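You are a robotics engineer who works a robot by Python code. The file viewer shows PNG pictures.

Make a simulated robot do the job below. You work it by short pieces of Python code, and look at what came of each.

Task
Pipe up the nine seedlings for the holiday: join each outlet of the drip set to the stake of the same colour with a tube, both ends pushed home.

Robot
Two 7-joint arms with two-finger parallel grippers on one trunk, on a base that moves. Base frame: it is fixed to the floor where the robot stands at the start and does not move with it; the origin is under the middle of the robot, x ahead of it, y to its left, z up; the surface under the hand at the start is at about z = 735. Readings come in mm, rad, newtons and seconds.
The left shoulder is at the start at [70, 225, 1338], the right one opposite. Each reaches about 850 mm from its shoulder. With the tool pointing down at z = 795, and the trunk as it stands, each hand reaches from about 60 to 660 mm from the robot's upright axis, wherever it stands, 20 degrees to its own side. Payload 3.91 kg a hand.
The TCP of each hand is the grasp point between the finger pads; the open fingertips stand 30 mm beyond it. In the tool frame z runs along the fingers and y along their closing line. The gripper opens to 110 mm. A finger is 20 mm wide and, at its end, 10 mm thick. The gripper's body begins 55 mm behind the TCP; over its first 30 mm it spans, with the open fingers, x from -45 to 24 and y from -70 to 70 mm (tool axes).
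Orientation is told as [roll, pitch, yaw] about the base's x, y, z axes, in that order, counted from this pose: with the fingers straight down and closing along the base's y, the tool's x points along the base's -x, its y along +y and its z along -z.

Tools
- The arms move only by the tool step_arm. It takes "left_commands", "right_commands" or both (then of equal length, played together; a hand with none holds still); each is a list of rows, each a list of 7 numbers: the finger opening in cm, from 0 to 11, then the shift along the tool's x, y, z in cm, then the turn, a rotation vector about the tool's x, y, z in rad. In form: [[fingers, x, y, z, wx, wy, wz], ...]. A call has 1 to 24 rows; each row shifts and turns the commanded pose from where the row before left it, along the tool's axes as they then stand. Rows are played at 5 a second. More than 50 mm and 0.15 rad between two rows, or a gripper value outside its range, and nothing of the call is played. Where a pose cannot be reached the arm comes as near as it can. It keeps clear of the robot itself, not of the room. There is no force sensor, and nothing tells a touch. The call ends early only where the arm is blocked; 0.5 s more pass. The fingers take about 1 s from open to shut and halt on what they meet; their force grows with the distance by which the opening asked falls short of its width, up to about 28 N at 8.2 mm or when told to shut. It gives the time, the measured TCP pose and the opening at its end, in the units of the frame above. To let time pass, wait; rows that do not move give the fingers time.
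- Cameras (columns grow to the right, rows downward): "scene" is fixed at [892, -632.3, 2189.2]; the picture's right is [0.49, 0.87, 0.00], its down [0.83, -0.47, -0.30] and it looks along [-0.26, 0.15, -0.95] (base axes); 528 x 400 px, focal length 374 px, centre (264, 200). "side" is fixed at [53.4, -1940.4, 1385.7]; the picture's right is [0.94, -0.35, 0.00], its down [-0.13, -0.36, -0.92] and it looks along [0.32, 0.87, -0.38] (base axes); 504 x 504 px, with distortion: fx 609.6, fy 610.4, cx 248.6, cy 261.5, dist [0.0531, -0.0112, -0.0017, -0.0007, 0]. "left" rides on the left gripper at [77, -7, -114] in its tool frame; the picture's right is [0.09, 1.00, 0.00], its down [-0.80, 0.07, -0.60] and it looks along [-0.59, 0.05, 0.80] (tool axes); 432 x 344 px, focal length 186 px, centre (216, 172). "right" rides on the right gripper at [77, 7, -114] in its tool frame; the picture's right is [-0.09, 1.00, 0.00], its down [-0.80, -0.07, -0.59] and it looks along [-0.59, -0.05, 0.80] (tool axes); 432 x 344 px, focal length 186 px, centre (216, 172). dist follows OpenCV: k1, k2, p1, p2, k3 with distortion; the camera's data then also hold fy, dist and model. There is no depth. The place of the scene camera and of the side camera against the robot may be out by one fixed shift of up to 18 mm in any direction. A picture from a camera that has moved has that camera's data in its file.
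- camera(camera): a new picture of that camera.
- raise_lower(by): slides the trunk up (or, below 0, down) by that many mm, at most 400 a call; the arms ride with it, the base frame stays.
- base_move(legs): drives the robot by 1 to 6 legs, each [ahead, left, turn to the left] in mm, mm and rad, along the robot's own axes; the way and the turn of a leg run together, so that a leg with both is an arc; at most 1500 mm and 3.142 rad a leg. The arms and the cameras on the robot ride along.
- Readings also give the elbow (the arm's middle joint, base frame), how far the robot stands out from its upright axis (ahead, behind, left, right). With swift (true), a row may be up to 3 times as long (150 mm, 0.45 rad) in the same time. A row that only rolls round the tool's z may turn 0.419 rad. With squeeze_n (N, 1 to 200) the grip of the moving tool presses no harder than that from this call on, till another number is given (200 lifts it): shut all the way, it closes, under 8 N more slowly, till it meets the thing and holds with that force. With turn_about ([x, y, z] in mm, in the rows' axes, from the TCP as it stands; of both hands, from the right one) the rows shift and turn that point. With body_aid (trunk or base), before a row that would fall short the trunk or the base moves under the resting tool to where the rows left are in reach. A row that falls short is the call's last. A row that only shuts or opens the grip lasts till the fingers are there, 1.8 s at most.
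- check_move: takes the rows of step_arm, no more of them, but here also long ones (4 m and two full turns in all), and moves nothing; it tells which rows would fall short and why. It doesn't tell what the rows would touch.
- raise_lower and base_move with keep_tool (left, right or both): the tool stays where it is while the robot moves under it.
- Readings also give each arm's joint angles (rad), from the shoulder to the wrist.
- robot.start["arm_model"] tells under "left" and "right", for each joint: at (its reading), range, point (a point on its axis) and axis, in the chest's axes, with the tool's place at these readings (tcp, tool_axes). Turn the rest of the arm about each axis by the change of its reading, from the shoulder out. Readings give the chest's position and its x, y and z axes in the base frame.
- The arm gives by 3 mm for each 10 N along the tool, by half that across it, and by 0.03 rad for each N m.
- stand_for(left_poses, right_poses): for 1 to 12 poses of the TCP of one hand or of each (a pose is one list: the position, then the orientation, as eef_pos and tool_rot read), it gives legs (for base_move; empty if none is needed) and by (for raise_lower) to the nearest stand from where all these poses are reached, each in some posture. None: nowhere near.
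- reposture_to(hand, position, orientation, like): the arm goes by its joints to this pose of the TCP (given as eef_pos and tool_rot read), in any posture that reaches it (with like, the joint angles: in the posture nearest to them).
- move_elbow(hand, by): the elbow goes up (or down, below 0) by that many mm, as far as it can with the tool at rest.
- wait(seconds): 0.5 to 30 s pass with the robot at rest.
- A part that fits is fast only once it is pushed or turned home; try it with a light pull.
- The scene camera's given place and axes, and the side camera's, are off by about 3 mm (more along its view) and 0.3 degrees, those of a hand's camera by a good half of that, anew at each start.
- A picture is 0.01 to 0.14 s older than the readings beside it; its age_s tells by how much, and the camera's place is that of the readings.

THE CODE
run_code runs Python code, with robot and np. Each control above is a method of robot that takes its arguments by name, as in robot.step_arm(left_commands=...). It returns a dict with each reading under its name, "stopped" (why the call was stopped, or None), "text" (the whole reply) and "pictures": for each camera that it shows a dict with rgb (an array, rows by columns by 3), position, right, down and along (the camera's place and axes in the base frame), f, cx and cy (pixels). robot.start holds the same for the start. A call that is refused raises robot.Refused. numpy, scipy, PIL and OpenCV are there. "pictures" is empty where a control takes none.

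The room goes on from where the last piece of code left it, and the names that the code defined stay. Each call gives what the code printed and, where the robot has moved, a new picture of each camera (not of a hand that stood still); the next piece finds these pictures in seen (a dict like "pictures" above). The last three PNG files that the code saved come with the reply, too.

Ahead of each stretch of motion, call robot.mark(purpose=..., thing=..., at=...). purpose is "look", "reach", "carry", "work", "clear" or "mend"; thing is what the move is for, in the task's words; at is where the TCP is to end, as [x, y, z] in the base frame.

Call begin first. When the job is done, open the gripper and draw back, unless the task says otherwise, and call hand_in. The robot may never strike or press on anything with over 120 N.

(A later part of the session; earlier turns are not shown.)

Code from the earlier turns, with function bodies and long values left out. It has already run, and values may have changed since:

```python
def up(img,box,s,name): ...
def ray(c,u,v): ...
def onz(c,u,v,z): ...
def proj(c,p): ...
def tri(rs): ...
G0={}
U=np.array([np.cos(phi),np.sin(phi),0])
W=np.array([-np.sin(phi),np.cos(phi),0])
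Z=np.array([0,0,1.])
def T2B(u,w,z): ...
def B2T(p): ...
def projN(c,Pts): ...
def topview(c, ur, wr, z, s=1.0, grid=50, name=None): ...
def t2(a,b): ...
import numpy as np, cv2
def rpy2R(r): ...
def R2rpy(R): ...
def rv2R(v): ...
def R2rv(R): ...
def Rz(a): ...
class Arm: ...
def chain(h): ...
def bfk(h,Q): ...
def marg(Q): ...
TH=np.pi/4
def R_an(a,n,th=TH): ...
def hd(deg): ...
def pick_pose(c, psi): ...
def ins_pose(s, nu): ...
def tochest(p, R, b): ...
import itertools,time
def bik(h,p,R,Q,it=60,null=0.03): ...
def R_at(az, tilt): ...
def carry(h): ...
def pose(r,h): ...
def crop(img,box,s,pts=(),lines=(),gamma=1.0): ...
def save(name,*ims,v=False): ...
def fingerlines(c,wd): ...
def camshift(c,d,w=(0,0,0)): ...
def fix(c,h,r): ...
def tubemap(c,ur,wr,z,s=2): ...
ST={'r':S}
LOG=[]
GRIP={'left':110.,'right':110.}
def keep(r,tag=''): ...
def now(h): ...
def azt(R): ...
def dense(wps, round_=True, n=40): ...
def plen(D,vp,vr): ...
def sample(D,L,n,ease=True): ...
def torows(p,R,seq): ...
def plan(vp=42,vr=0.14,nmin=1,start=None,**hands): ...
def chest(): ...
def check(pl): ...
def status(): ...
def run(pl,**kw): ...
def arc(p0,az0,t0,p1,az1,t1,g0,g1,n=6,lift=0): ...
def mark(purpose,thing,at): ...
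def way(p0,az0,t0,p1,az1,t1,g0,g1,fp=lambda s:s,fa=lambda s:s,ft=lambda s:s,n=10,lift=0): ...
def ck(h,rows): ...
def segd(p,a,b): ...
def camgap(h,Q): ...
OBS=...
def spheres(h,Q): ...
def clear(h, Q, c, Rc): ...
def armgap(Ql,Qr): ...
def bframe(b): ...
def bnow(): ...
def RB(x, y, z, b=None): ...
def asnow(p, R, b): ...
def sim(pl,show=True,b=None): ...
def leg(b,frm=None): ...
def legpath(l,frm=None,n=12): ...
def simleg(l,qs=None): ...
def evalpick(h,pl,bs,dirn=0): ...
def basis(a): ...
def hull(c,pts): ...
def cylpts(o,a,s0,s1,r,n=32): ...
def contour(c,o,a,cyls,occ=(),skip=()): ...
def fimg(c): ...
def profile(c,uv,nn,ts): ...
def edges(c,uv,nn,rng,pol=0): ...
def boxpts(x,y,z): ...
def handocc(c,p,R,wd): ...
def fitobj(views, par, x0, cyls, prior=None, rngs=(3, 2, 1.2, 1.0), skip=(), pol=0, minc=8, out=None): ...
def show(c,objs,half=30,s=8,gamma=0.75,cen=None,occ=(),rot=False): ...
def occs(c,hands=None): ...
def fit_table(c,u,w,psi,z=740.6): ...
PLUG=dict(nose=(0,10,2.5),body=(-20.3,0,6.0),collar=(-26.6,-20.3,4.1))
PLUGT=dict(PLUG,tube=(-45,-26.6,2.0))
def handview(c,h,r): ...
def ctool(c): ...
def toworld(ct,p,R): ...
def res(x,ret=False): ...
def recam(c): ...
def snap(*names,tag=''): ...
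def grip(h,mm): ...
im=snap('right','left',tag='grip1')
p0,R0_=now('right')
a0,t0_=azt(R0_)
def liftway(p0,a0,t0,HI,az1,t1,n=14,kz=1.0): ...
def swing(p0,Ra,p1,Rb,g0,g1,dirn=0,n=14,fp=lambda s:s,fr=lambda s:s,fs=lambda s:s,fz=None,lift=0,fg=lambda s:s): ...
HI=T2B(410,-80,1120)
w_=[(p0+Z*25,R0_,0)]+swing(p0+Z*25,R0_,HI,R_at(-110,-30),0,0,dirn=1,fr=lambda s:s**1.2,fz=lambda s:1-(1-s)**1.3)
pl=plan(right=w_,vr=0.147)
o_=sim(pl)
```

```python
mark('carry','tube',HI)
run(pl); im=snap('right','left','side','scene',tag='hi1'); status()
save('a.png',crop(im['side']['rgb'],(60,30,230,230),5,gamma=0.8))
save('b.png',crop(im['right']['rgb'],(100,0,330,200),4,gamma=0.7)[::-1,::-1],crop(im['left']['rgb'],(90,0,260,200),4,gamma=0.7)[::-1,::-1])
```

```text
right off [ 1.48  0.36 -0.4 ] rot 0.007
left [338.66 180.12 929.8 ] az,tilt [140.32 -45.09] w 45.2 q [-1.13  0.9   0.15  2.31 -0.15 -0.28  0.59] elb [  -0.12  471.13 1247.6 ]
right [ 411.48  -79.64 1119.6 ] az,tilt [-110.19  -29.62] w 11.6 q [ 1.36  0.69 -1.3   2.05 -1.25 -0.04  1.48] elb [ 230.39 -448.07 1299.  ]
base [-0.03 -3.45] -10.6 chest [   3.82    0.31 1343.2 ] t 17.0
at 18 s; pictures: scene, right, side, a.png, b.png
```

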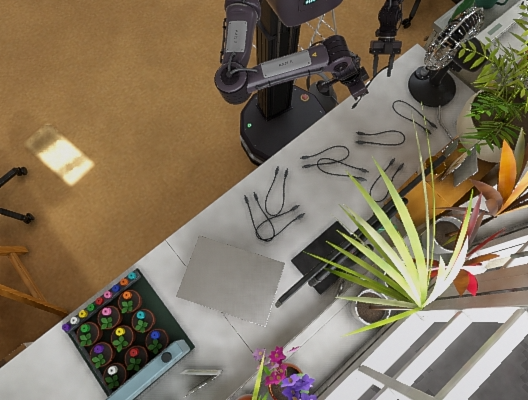

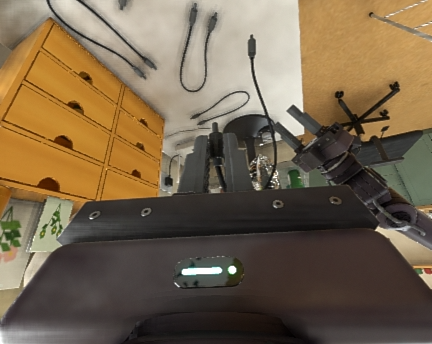

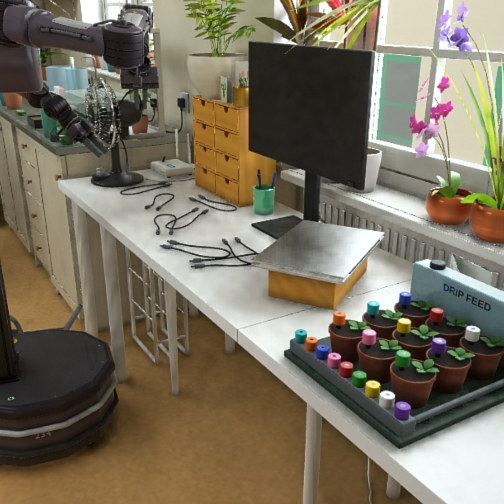

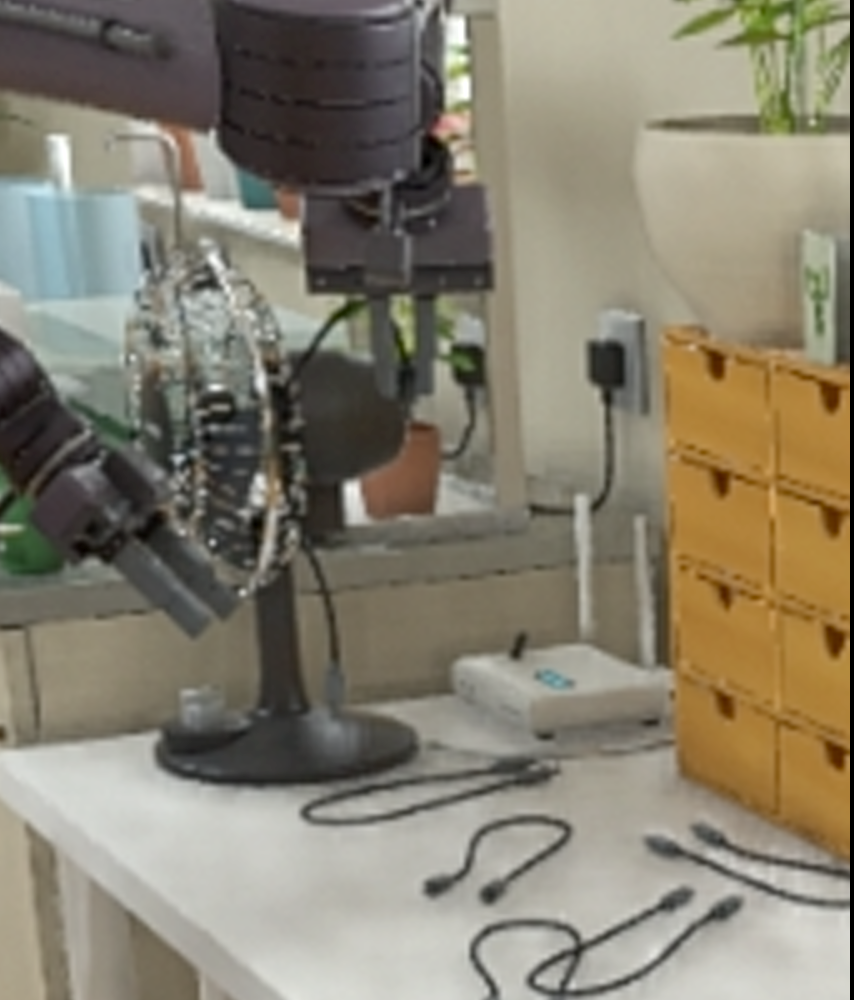

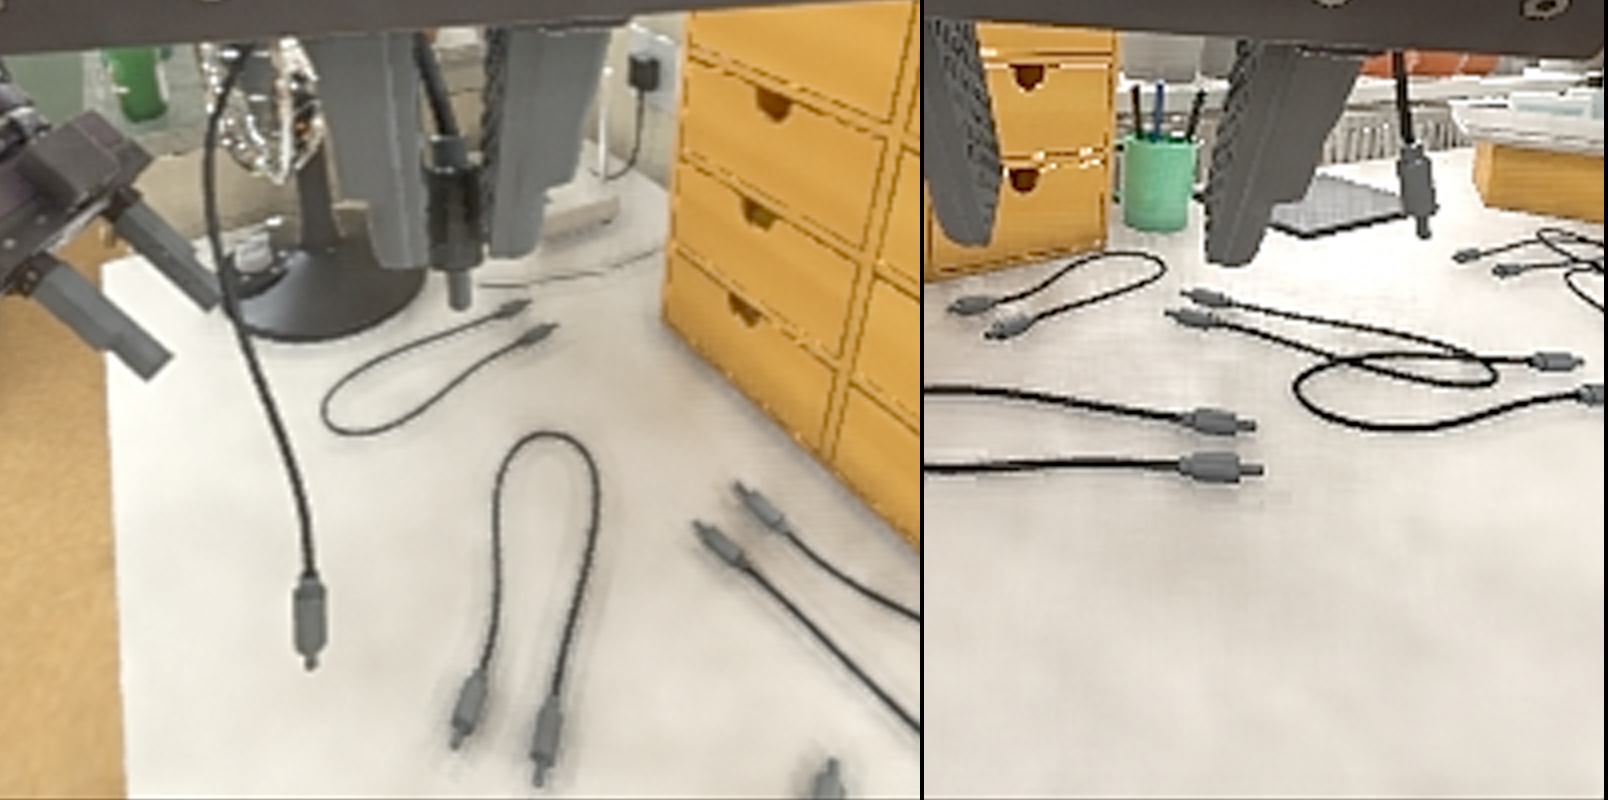

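```python
seq=[snap('right','left') for i in range(4)]
save('a.png',np.hstack([crop(s['right']['rgb'],(225,15,285,85),6,gamma=0.7)[::-1,::-1] for s in seq]),np.hstack([crop(s['left']['rgb'],(105,125,165,195),6,gamma=0.7)[::-1,::-1] for s in seq]),v=True)
```

```text
at 18 s; pictures: a.png
```

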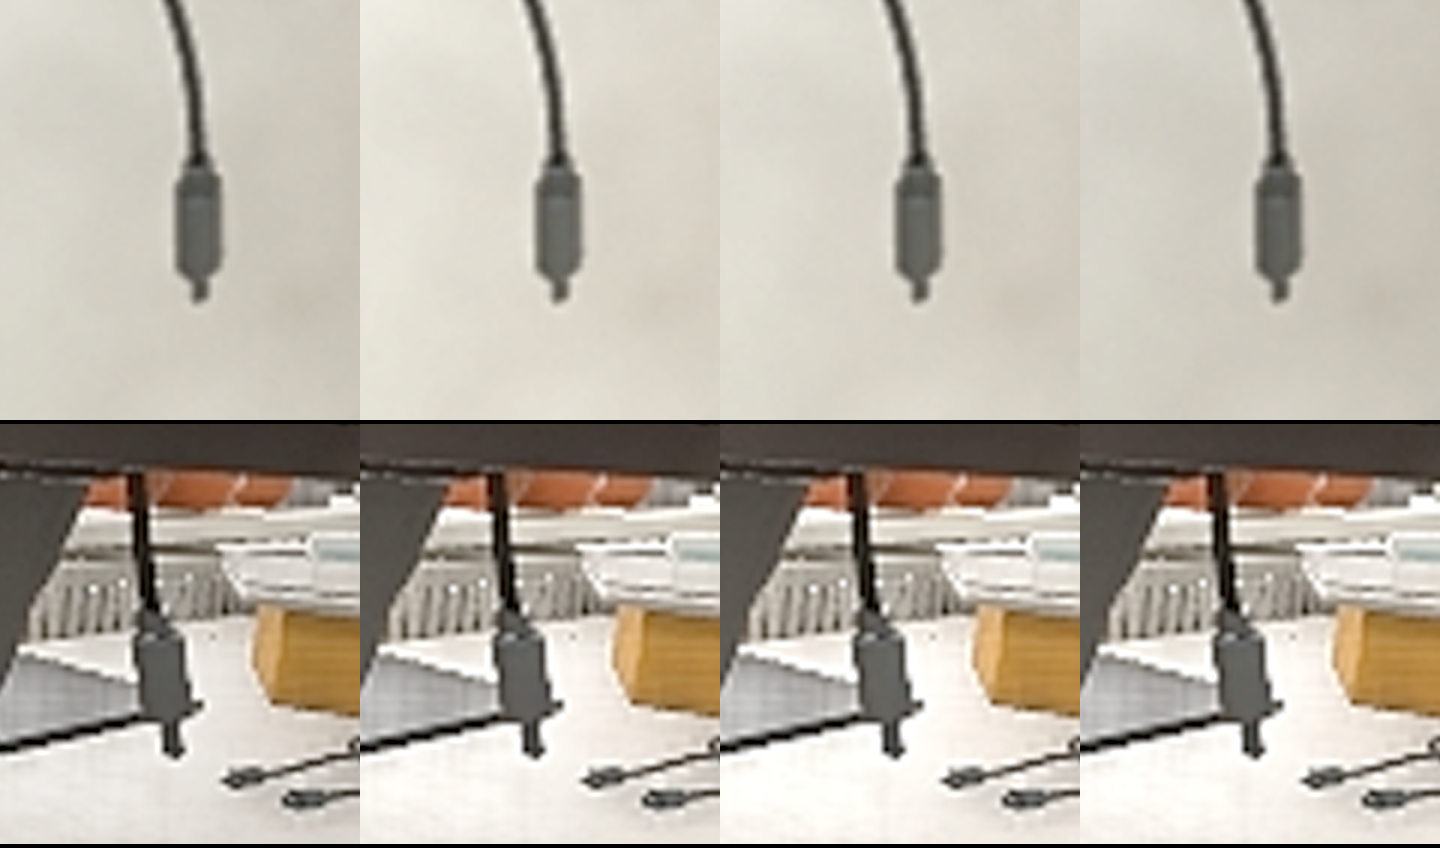

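```python
def axis2(x): a=-Z+U*x[0]+W*x[1]; return a/np.linalg.norm(a)
def fit_air(cams,o0,t0=(0,0),prior=(8,8,8,0.3,0.3),rngs=(3,2,1.2,1),hands=None):
    views=[(c,occs(c) if 'tp' in c else []) for c in cams]
    par=lambda x,i:(x[:3],axis2(x[3:5])); out={}
    x,sd,q=fitobj(views,par,np.r_[o0,t0],PLUGT,prior=prior,skip=('tube',),pol=1,rngs=rngs,out=out)
    o,a=par(x,0); print('shoulder',B2T(o),'lean u,w deg',np.degrees(np.arctan(x[3:5])),'sd',sd[:3],np.degrees(sd[3:]),q)
    return o,a,[show(c,[(o,a,PLUG)],half=25,occ=oc,rot=True) for c,oc in views]
def an(R):  # tool axes -> a, y, n of the 45 degree grip
    return np.c_[R@np.array([np.sin(TH),0,np.cos(TH)]),R[:,1],R@np.array([np.cos(TH),0,-np.sin(TH)])]
def seatpose(p,R,s):  # s: a,y,n of the shoulder, lean in the finger plane
    F=an(R); return p+F@np.array(s[:3]),F[:,0]*np.cos(s[3])+F[:,2]*np.sin(s[3])
def fit_seat(h,c,s0,prior=(3,1,0.3,0.02)):
    par=lambda x,i:seatpose(c['tp'],c['tR'],x); oc=[]
    cy=dict(PLUG); out={}
    occ=[hull(c,boxpts((-10,10),(s*c['wd']/2,s*(c['wd']/2+10)),(-40,30))@c['tR'].T+c['tp']) for s in (-1,1)]
    x,sd,q=fitobj([(c,occ)],par,s0,PLUGT,prior=prior,skip=('tube','collar'),pol=0,rngs=(2,1.2,1),out=out)
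    print(h,'seat a,y,n',x[:3],'lean %.1f'%np.degrees(x[3]),'sd',sd[:3],q)
    return x,show(c,[(*par(x,0),PLUG)],half=25,occ=occ,rot=True)
s_=seq[-1]
o0,e=tri([ray(s_['right'],251.8,40.3),ray(s_['left'],137,147)]); print(B2T(o0),e)
oP,aP,ims=fit_air([s_['right'],s_['left']],o0)
g1=[c for c in LOG if c['tag']=='grip1' and c['name']=='right'][0]
sr0,i1=fit_seat('right',g1,[31,0,-23.2,0]); sr,i2=fit_seat('right',s_['right'],[31,0,-23.2,0])
save('a.png',*ims,i1,i2)
```

```text
[376.38  -2.17 883.32] [np.float64(0.6819192882006382), np.float64(0.6819192882005759)]
shoulder [376.23  -0.68 883.17] lean u,w deg [ -9.42 -12.24] sd [0.17 0.24 0.26] [0.64 1.18] (112, 0.295259340906144)
right seat a,y,n [ 31.5   -0.02 -23.18] lean 0.2 sd [0.21 0.12 0.3 ] (35, 0.21804171187995303)
right seat a,y,n [ 31.37  -0.21 -23.18] lean 0.2 sd [0.21 0.12 0.3 ] (35, 0.1854977034202912)
at 18 s; pictures: a.png
```

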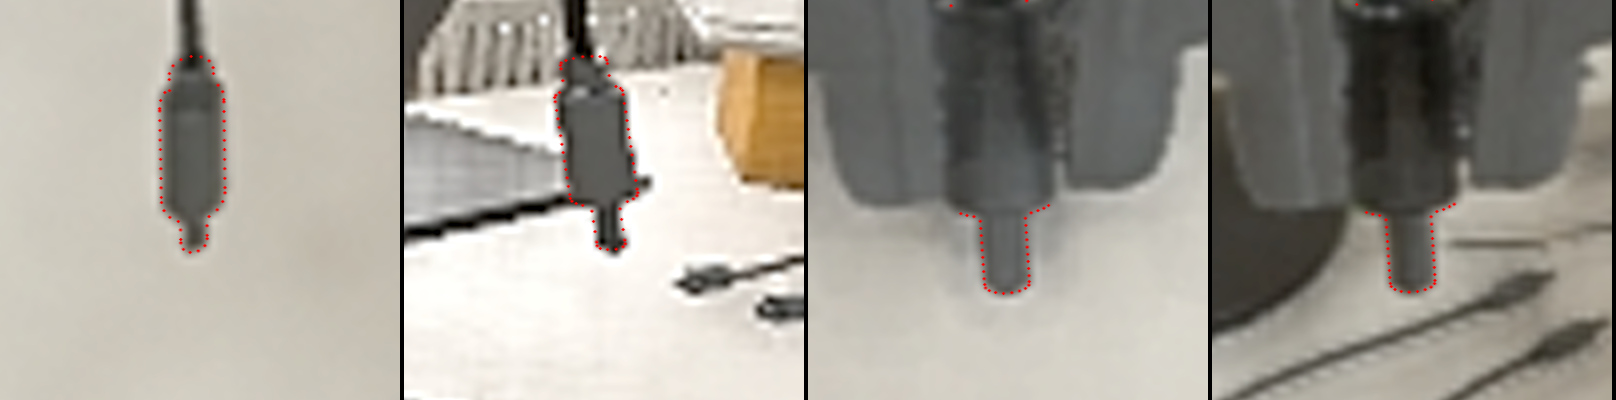

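```python
def seat2pose(o,a,nu,s):
    R=R_an(a,hd(nu)); F=an(R)
    if len(s)>3 and s[3]: 
        R=R@rv2R([0,-s[3],0]); F=an(R)
    return o-F@np.array(s[:3]),R
pg,Rg=seat2pose(oP,aP,120,[30.8,0,-18])
pl0,Rl0=now('left'); n_=an(Rg)[:,2]
pl=plan(left=swing(pl0,Rl0,pg+n_*45,Rg,45,40,n=6)+[(pg,Rg,36)],vp=32); sim(pl); r=check(pl)
if 'every row' in r['text']:
    mark('reach','tube',pg); run(pl); im=snap('right','left',tag='air1'); status()
    oP2,aP2,ims=fit_air([im['right'],im['left']],oP,prior=(5,5,5,0.3,0.3))
    p,R=now('left'); print((oP2-p)@an(R),np.degrees(aP2@an(R)))
    save('a.png',*ims)
```

```text
left 7 rows; err 0.0 margin 0.13 camgap 152 q [-0.2   0.87 -0.54  2.02 -0.5  -0.2   0.8 ] near {'fan': 58}
arm gap 157
every row is in reach
left off [-0.32  1.72  0.49] rot 0.006
left [371.5   22.78 911.6 ] az,tilt [119.69 -51.55] w 36.5 q [-0.31  0.77 -0.38  2.03 -0.61 -0.23  0.72] elb [  99.68  420.27 1129.4 ]
right [ 411.34  -79.81 1120.1 ] az,tilt [-110.19  -29.74] w 11.6 q [ 1.36  0.69 -1.3   2.05 -1.25 -0.04  1.48] elb [ 230.39 -448.07 1299.  ]
base [-0.03 -3.45] -10.6 chest [   3.62    0.34 1342.2 ] t 19.8
shoulder [377.25   1.38 882.19] lean u,w deg [-7.16 -3.48] sd [0.16 0.22 0.16] [0.63 1.16] (130, 0.4828022223738417)
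[ 31.86   1.78 -18.38] [56.62  6.26  6.16]
at 20 s; pictures: scene, left, side, a.png
```

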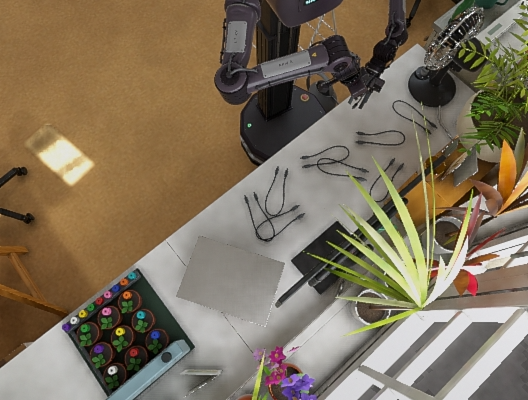

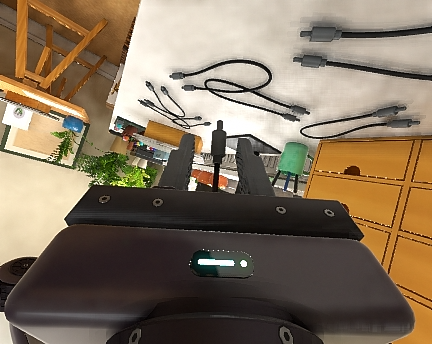

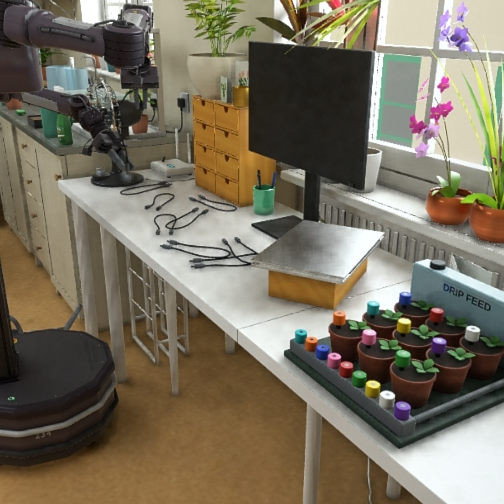

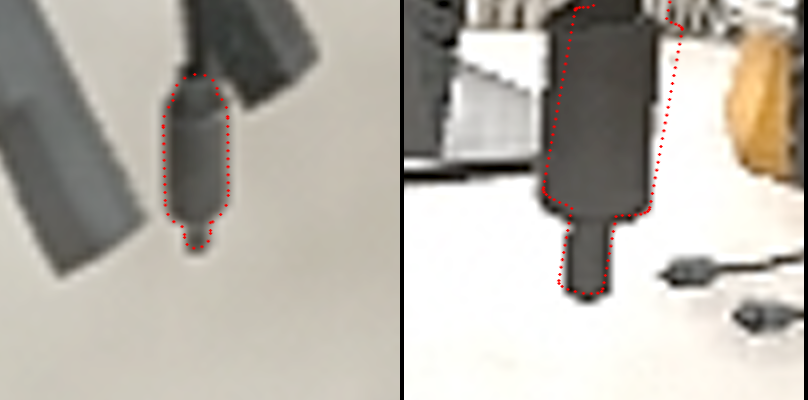

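```python
def lean(a): return (a@U/-a[2],a@W/-a[2])
oP2,aP2,ims=fit_air([im['right'],im['left']],oP+np.array([0,0,-0.5]),lean(aP),prior=(5,5,5,0.1,0.1))
p,R=now('left'); print((oP2-p)@an(R),np.degrees(aP2@an(R)))
save('a.png',*ims); save('b.png',crop(im['left']['rgb'],(0,0,230,220),5,gamma=0.8)[::-1,::-1])
```

```text
shoulder [377.22   1.81 881.5 ] lean u,w deg [ -9.53 -11.42] sd [0.15 0.18 0.13] [0.56 0.88] (170, 0.35489463125259624)
[ 32.45   2.13 -17.93] [57.29  0.38  0.55]
at 20 s; pictures: a.png, b.png
```

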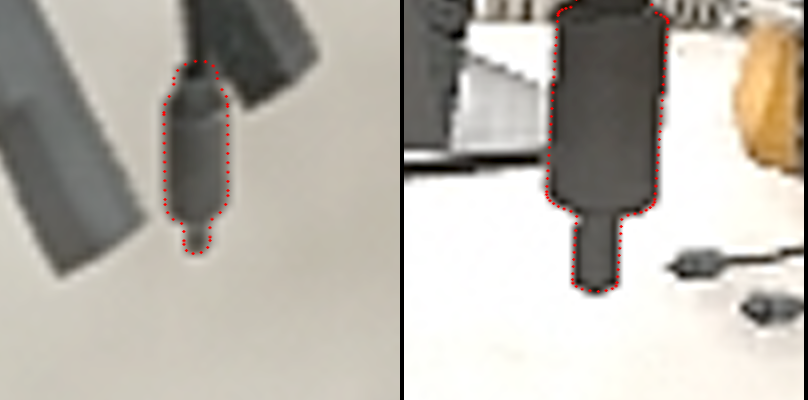

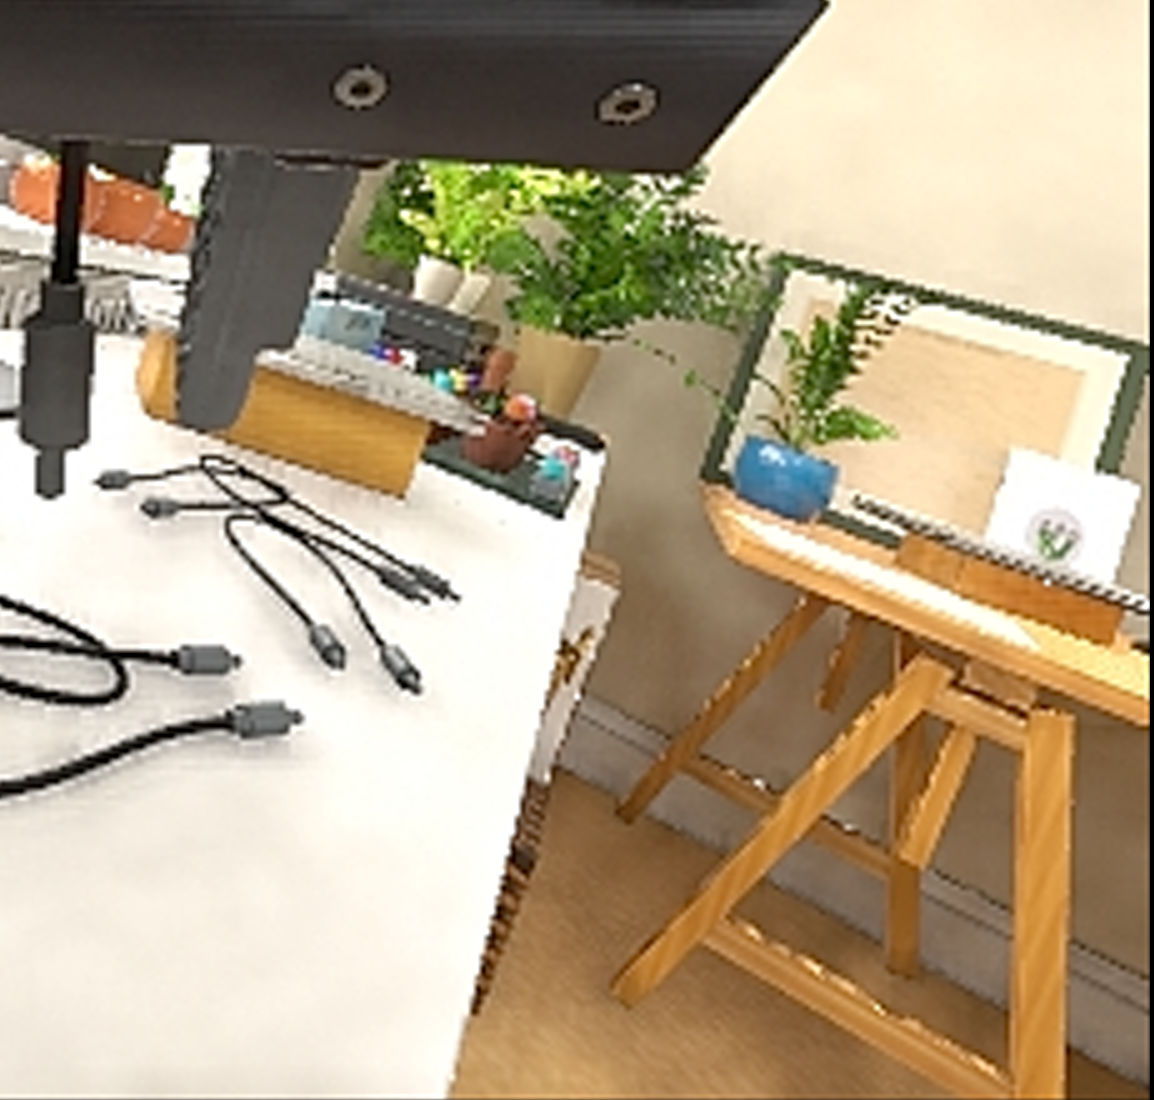

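```python
cL=im['left']
for nm,uv,z in (('corner',(735,530),750),('edge',(1140,690),750),('far corner',(702,485),750),('pot',(785,510),750),('box',(1110,640),750),('foot',(622,1000),0),('foot2',(625,820),0)):
    print(nm,B2T(onz(cL,230-uv[0]/5,220-uv[1]/5,z)))
grip('left',0)
im=snap('right','left',tag='air1c'); status()
p,R=now('left'); o_,a_=seatpose(p,R,[32.4,0,-17.9,0.01])
oP3,aP3,ims=fit_air([im['right'],im['left']],o_,lean(a_),prior=(3,3,3,0.05,0.05),rngs=(1.5,1.2,1))
print((oP3-p)@an(R),np.degrees(aP3@an(R)))
sl,i1=fit_seat('left',im['left'],[32.4,0,-17.9,0.01])
save('a.png',*ims,i1)
```

```text
corner [  129.18 -1455.49   750.  ]
edge [ -263.21 -1445.58   750.  ]
far corner [  144.66 -1956.07   750.  ]
pot [    3.55 -2087.77   750.  ]
box [ -388.66 -1933.93   750.  ]
foot [   36.49 -1618.09     0.  ]
foot2 [   41.41 -2269.38     0.  ]
left width 11.4 None
left [370.51  23.47 909.5 ] az,tilt [119.6  -51.58] w 11.4 q [-0.31  0.77 -0.38  2.02 -0.61 -0.23  0.72] elb [  97.81  418.99 1127.8 ]
right [ 411.34  -79.81 1120.1 ] az,tilt [-110.19  -29.62] w 11.6 q [ 1.36  0.69 -1.3   2.05 -1.25 -0.04  1.48] elb [ 230.39 -448.07 1299.  ]
base [-0.03 -3.45] -10.6 chest [   3.54    0.46 1342.2 ] t 21.6
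shoulder [374.1    1.51 880.04] lean u,w deg [-11.19 -11.73] sd [0.18 0.23 0.15] [0.76 1.14] (87, 0.35333725645287184)
[ 32.38  -0.22 -17.75] [57.27 -1.08  1.14]
left seat a,y,n [ 32.62  -0.37 -17.87] lean 0.6 sd [0.2  0.11 0.3 ] (47, 0.27912964138419577)
at 22 s; pictures: scene, left, side, a.png
```

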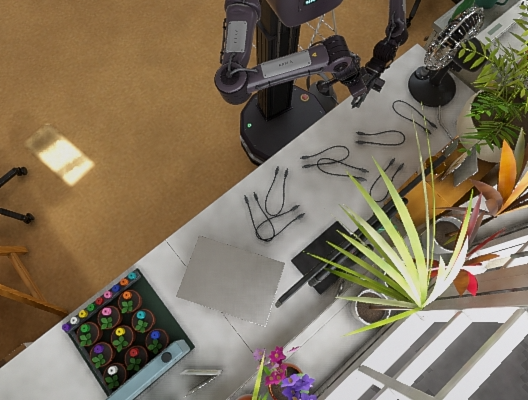

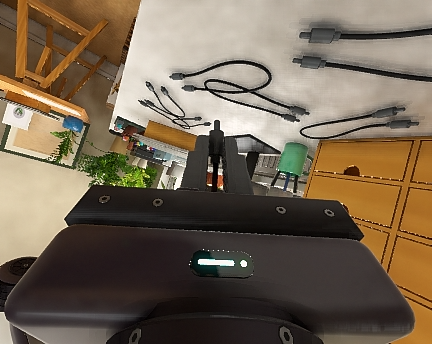

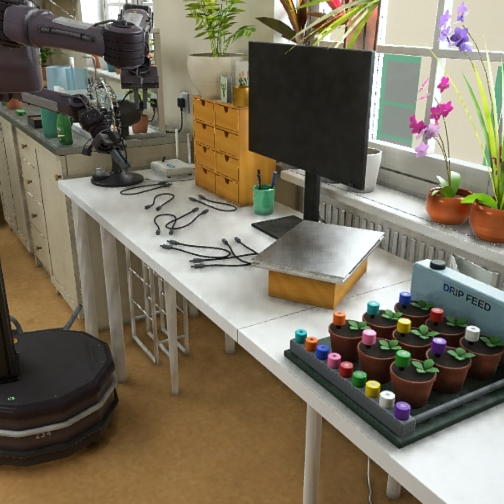

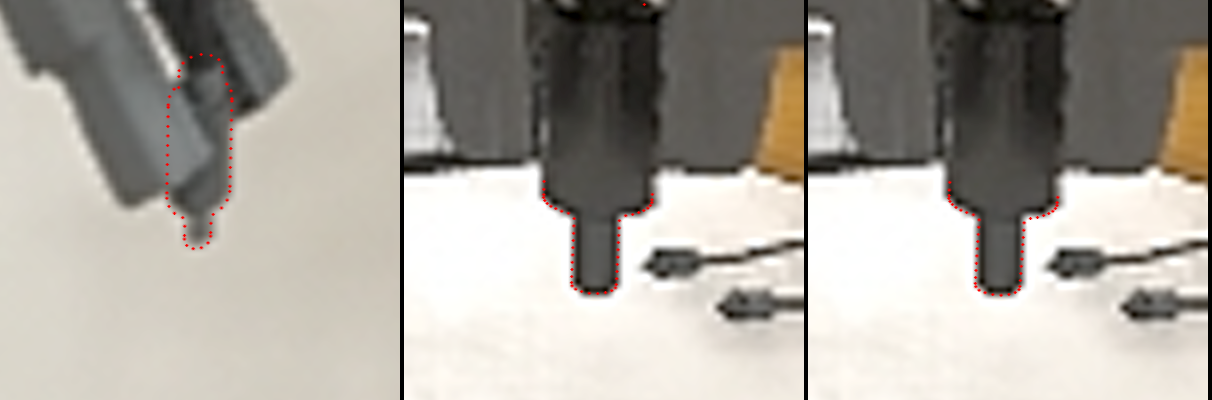

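```python
OBS['trestle']=((-600,140),(-2400,-1445),(0,760)); OBS['set']=((310,690),(-1360,-1040),(735,800))
SEAT={'left':np.array([32.5,-0.3,-17.8,0.012]),'right':np.array([31.4,-0.1,-23.2,0.0])}
def follow(h,q0,wps_fn,bs,n=10):
    Q=np.tile(q0,(len(bs),1)); p0,R0q,_,_=bfk(h,q0[None]); mm=np.full(len(bs),9.)
    tg=[tochest(*wps_fn,b) for b in bs]; W_=[swing(p0[0],R0q[0],p,R,0,0,n=n) for p,R in tg]
    for i in range(n):
        Q,e,ps=bik(h,np.array([w[i][0] for w in W_]),np.array([w[i][1] for w in W_]),Q,8,0.04)
    return Q,np.where((e<2)&(camgap(h,Q)>72),marg(Q),-1),ps
bs=list(itertools.product([-60,-100],[-1050,-1130],[-20,-10,0],[1260,1340]))
res=[];qq=[]
for h,ks,nu in (('left',['s_green','s_purple','s_white','s_orange','s_blue'],115),('right',['o_purple','o_green','o_teal'],195)):
    for k in ks:
        Q,mm,ps=follow(h,np.array(ST['r'][h+'_joint angles']),seat2pose(G0[k],-Z,nu,SEAT[h]),bs); res.append(mm); qq.append(Q)
for i,b in enumerate(bs): print(b,np.array(res)[:,i],qq[5][i])
```

```text
(-60, -1050, -20, 1260) [0.74 0.89 0.82 0.42 0.81 0.55 0.5  0.66] [ 0.69  1.11 -1.51  1.97 -0.07 -0.44  1.14]
(-60, -1050, -20, 1340) [0.85 0.81 0.71 0.64 0.92 0.8  0.76 0.71] [ 0.54  0.96 -1.49  1.71  0.05 -0.33  1.02]
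(-60, -1050, -10, 1260) [0.73 0.68 0.55 0.55 0.79 0.46 0.41 0.57] [ 0.58  1.32 -1.53  2.06  0.11 -0.43  1.16]
(-60, -1050, -10, 1340) [0.67 0.59 0.4  0.76 0.89 0.72 0.67 0.75] [ 0.44  1.13 -1.5   1.79  0.23 -0.34  1.07]
(-60, -1050, 0, 1260) [0.54 0.44 0.22 0.68 0.76 0.39 0.34 0.4 ] [ 0.46  1.49 -1.58  2.12  0.35 -0.41  1.18]
(-60, -1050, 0, 1340) [ 0.49  0.35 -1.    0.89  0.63  0.66  0.61  0.71] [ 0.32  1.27 -1.53  1.85  0.43 -0.34  1.14]
(-60, -1130, -20, 1260) [0.56 0.81 0.82 0.37 0.81 0.51 0.54 0.48] [ 0.67  0.95 -1.56  2.01  0.   -0.64  1.1 ]
(-60, -1130, -20, 1340) [0.77 1.02 0.93 0.6  0.91 0.76 0.8  0.46] [ 0.52  0.81 -1.54  1.75  0.14 -0.51  0.96]
(-60, -1130, -10, 1260) [0.7  0.83 0.79 0.48 0.77 0.41 0.45 0.59] [ 0.57  1.13 -1.56  2.1   0.19 -0.65  1.08]
(-60, -1130, -10, 1340) [0.89 0.82 0.67 0.7  0.86 0.68 0.72 0.56] [ 0.43  0.97 -1.53  1.83  0.3  -0.52  0.99]
(-60, -1130, 0, 1260) [0.78 0.68 0.51 0.61 0.76 0.34 0.38 0.57] [ 0.45  1.29 -1.59  2.17  0.42 -0.64  1.07]
(-60, -1130, 0, 1340) [0.72 0.6  0.36 0.82 0.81 0.62 0.65 0.53] [ 0.32  1.11 -1.54  1.89  0.49 -0.53  1.03]
(-100, -1050, -20, 1260) [0.84 0.87 0.76 0.53 0.79 0.65 0.6  0.71] [ 0.77  1.01 -1.5   1.86 -0.16 -0.42  1.2 ]
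(-100, -1050, -20, 1340) [0.83 0.77 0.61 0.75 0.89 0.9  0.85 0.65] [ 0.62  0.87 -1.48  1.61 -0.02 -0.32  1.06]
(-100, -1050, -10, 1260) [0.71 0.63 0.43 0.67 0.78 0.55 0.5  0.66] [ 0.67  1.23 -1.51  1.97  0.   -0.43  1.23]
(-100, -1050, -10, 1340) [ 0.64  0.53 -1.    0.88  0.81  0.8   0.76  0.8 ] [ 0.52  1.06 -1.48  1.71  0.13 -0.34  1.12]
(-100, -1050, 0, 1260) [ 0.5   0.37 -1.    0.79  0.64  0.47  0.41  0.56] [ 0.55  1.43 -1.55  2.05  0.21 -0.42  1.26]
(-100, -1050, 0, 1340) [ 0.43  0.22 -1.    0.91  0.45  0.73  0.68  0.77] [ 0.4   1.22 -1.51  1.78  0.32 -0.34  1.19]
(-100, -1130, -20, 1260) [0.67 0.84 0.81 0.48 0.78 0.61 0.64 0.46] [ 0.75  0.86 -1.55  1.9  -0.1  -0.62  1.19]
(-100, -1130, -20, 1340) [0.88 0.98 0.86 0.7  0.88 0.86 0.89 0.42] [ 0.59  0.73 -1.53  1.65  0.05 -0.5   1.03]
(-100, -1130, -10, 1260) [0.82 0.82 0.7  0.6  0.76 0.5  0.54 0.6 ] [ 0.66  1.06 -1.54  2.01  0.05 -0.64  1.19]
(-100, -1130, -10, 1340) [0.86 0.76 0.55 0.82 0.85 0.76 0.8  0.55] [ 0.51  0.91 -1.52  1.75  0.19 -0.52  1.07]
(-100, -1130, 0, 1260) [0.74 0.62 0.36 0.74 0.77 0.42 0.44 0.68] [ 0.56  1.25 -1.56  2.1   0.25 -0.64  1.19]
(-100, -1130, 0, 1340) [ 0.67  0.51 -1.    0.89  0.6   0.68  0.71  0.66] [ 0.41  1.07 -1.53  1.83  0.36 -0.53  1.11]
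at 22 s; pictures: none, as the robot has not moved
```

```python
STAND=np.array([-80,-1070,-12,bnow()[3]])
cl_,Rl_=asnow(T2B(440,-1220,1000),R_at(115,-28),STAND); cr_,Rr_=asnow(T2B(325,-1370,1000),R_at(190,-28),STAND)
pl=plan(left=swing(*now('left'),cl_,Rl_,0,0,n=8),right=swing(*now('right'),cr_,Rr_,0,0,n=8,fz=lambda s:s**0.7),vp=36); o_=sim(pl); r=check(pl)
print([int(np.linalg.norm(a[0]-b[0])) for a,b in zip(pl['left'][1],pl['right'][1])])
l=leg(STAND); simleg(l,{h:o_[h][-1] for h in o_})
if 'every row' in r['text']:
    mark('carry','tube',cl_); run(pl); status()
    im=snap('right','left','side','scene',tag='carry1')
    save('a.png',crop(im['side']['rgb'],(80,30,280,230),5,gamma=0.8),crop(im['scene']['rgb'],(250,60,420,260),5,gamma=0.8))
```

```text
left 9 rows; err 0.0 margin 0.24 camgap 146 q [ 0.89  0.29 -0.97  1.44 -1.22 -0.65  1.3 ] near {'fan': 20, 'leaves': 87}
right 9 rows; err 0.0 margin 0.26 camgap 159 q [ 1.26  1.19 -1.62  2.11 -0.86 -0.48  1.9 ] near {}
arm gap 76
every row is in reach
[219, 191, 173, 162, 158, 162, 171, 182, 189]
left {'fan': 108, 'leaves': 91}
right {}
leg [  132.05 -1066.14    -0.03] u range -80.0 -7.0 end [  -80.  -1070.    -12.   1342.2]
left off [0.09 0.09 1.6 ] rot 0.004
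right off [-1.37 -0.11 -1.5 ] rot 0.006
left [ 522.43 -135.02 1001.6 ] az,tilt [116.51 -28.13] w 11.4 q [ 0.7   0.18 -0.68  1.45 -1.33 -0.87  1.15] elb [ 318.15  212.1  1128.1 ]
right [ 409.89 -288.15  998.5 ] az,tilt [-168.58  -28.08] w 11.5 q [ 1.03  1.2  -1.38  2.13 -0.91 -0.52  1.86] elb [  86.78 -521.5  1281.8 ]
base [-0.03 -3.45] -10.6 chest [   4.73   -3.01 1344.7 ] t 24.5
at 25 s; pictures: scene, right, left, side, a.png
```

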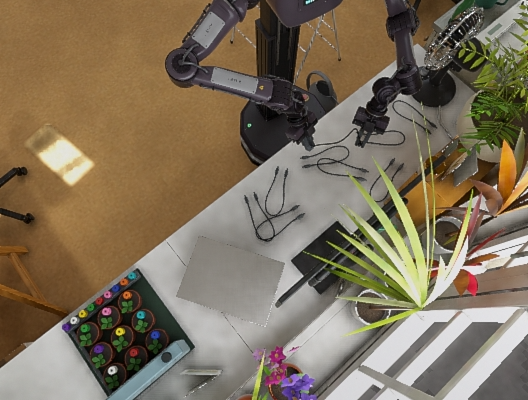

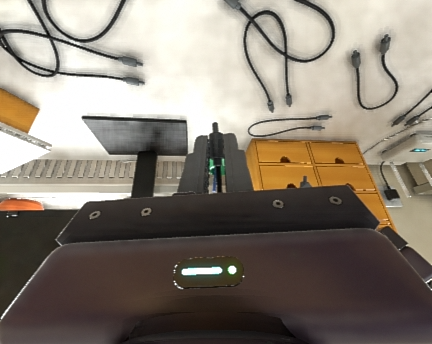

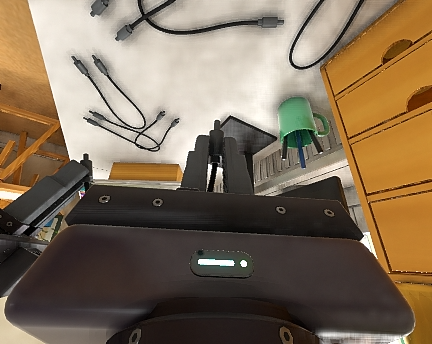

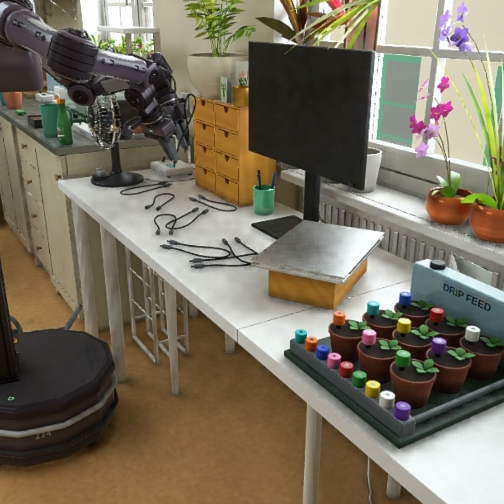

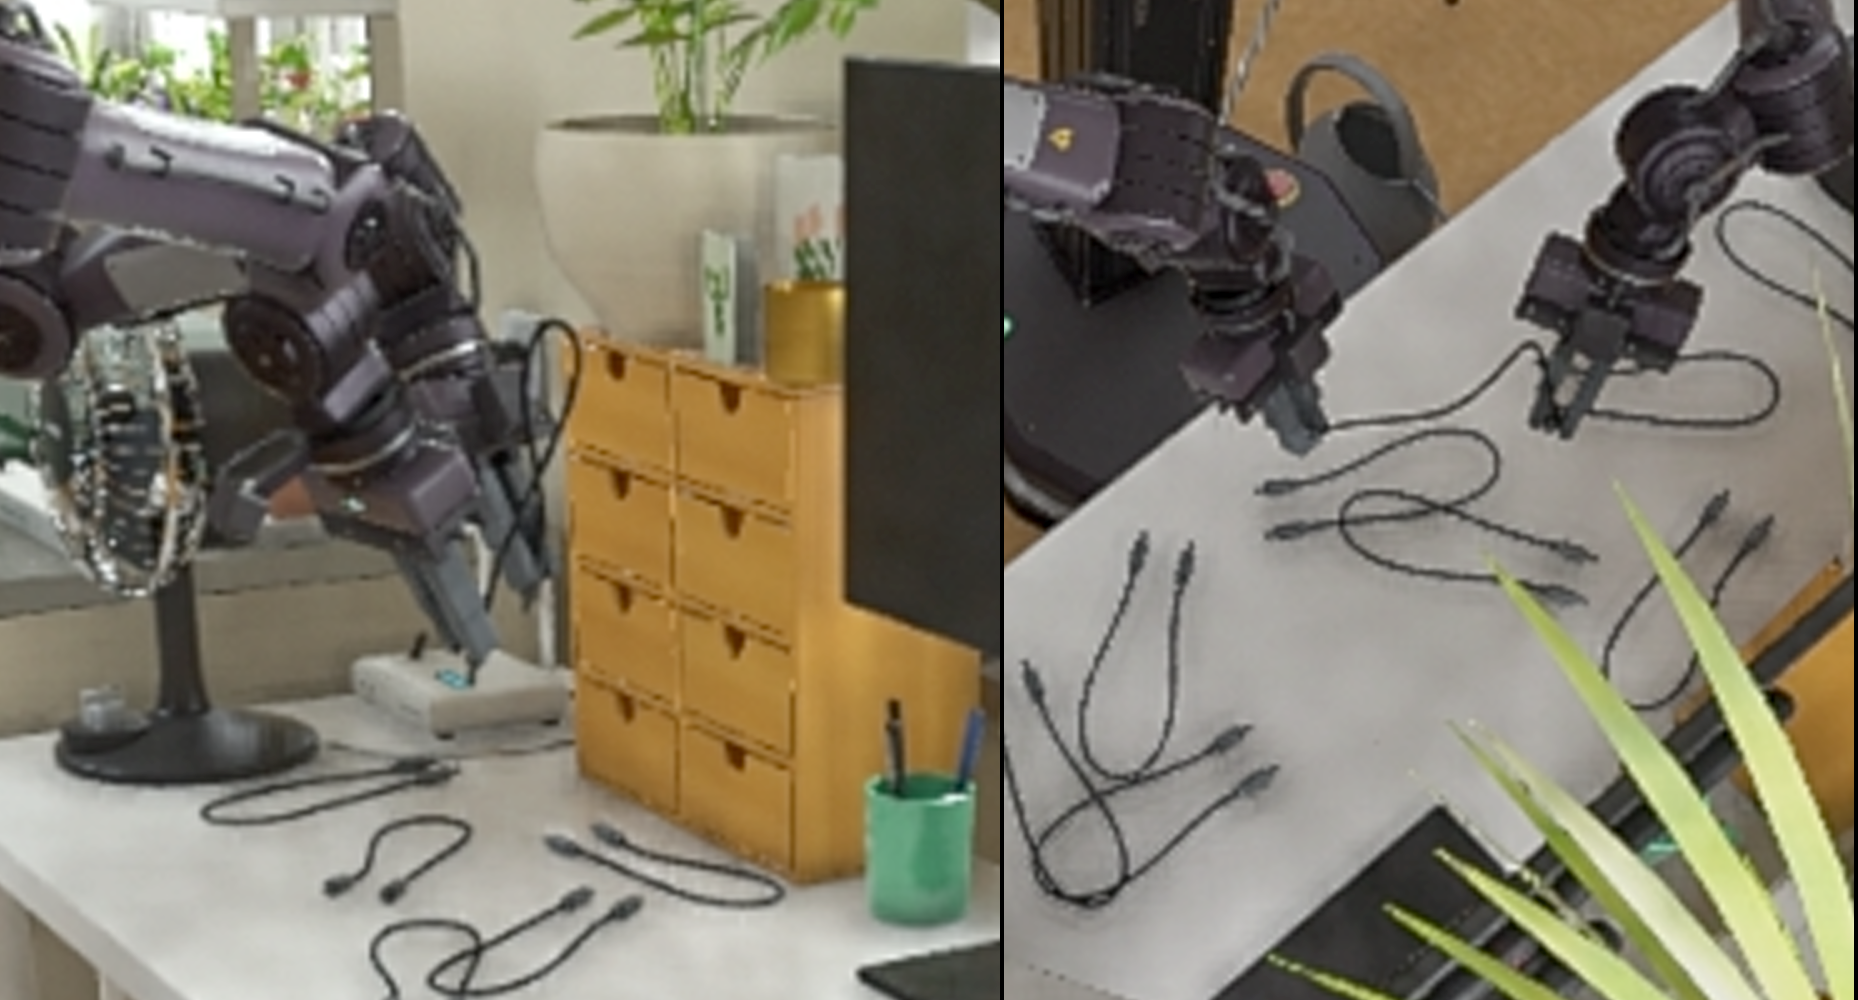

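```python
def drive(b,purpose,thing,h='left'):
    l=leg(b); p,R=now(h); n=bnow(); at=T2B(b[0],b[1],0)+Rz(np.radians(b[2]-n[2]))@(p-T2B(n[0],n[1],0))
    mark(purpose,thing,at); r=keep(robot.base_move(legs=[l])); print(r['stopped']); status(); return r
drive(STAND,'carry','tube')
im=snap('right','left','side','scene',tag='stand1')
save('a.png',crop(im['right']['rgb'],(100,0,400,200),4,gamma=0.8)[::-1,::-1]); save('b.png',crop(im['left']['rgb'],(60,0,360,200),4,gamma=0.8)[::-1,::-1])
save('c.png',crop(im['side']['rgb'],(250,100,504,450),3,gamma=0.8),crop(im['scene']['rgb'],(20,220,220,400),5,gamma=0.8))
```

```text
None
left [  448.27 -1220.51  1001.  ] az,tilt [115.62 -28.02] w 11.4 q [ 0.7   0.18 -0.68  1.45 -1.33 -0.87  1.15] elb [ 247.73 -869.72 1129.8 ]
right [  332.14 -1372.17   999.5 ] az,tilt [-169.56  -27.96] w 11.5 q [ 1.03  1.19 -1.38  2.13 -0.91 -0.52  1.87] elb [    5.45 -1597.93  1282.8 ]
base [  -73.7  -1075.92] -11.7 chest [  -66.25 -1081.27  1344.7 ] t 30.6
at 31 s; pictures: scene, right, left, side, a.png, b.png, c.png
```

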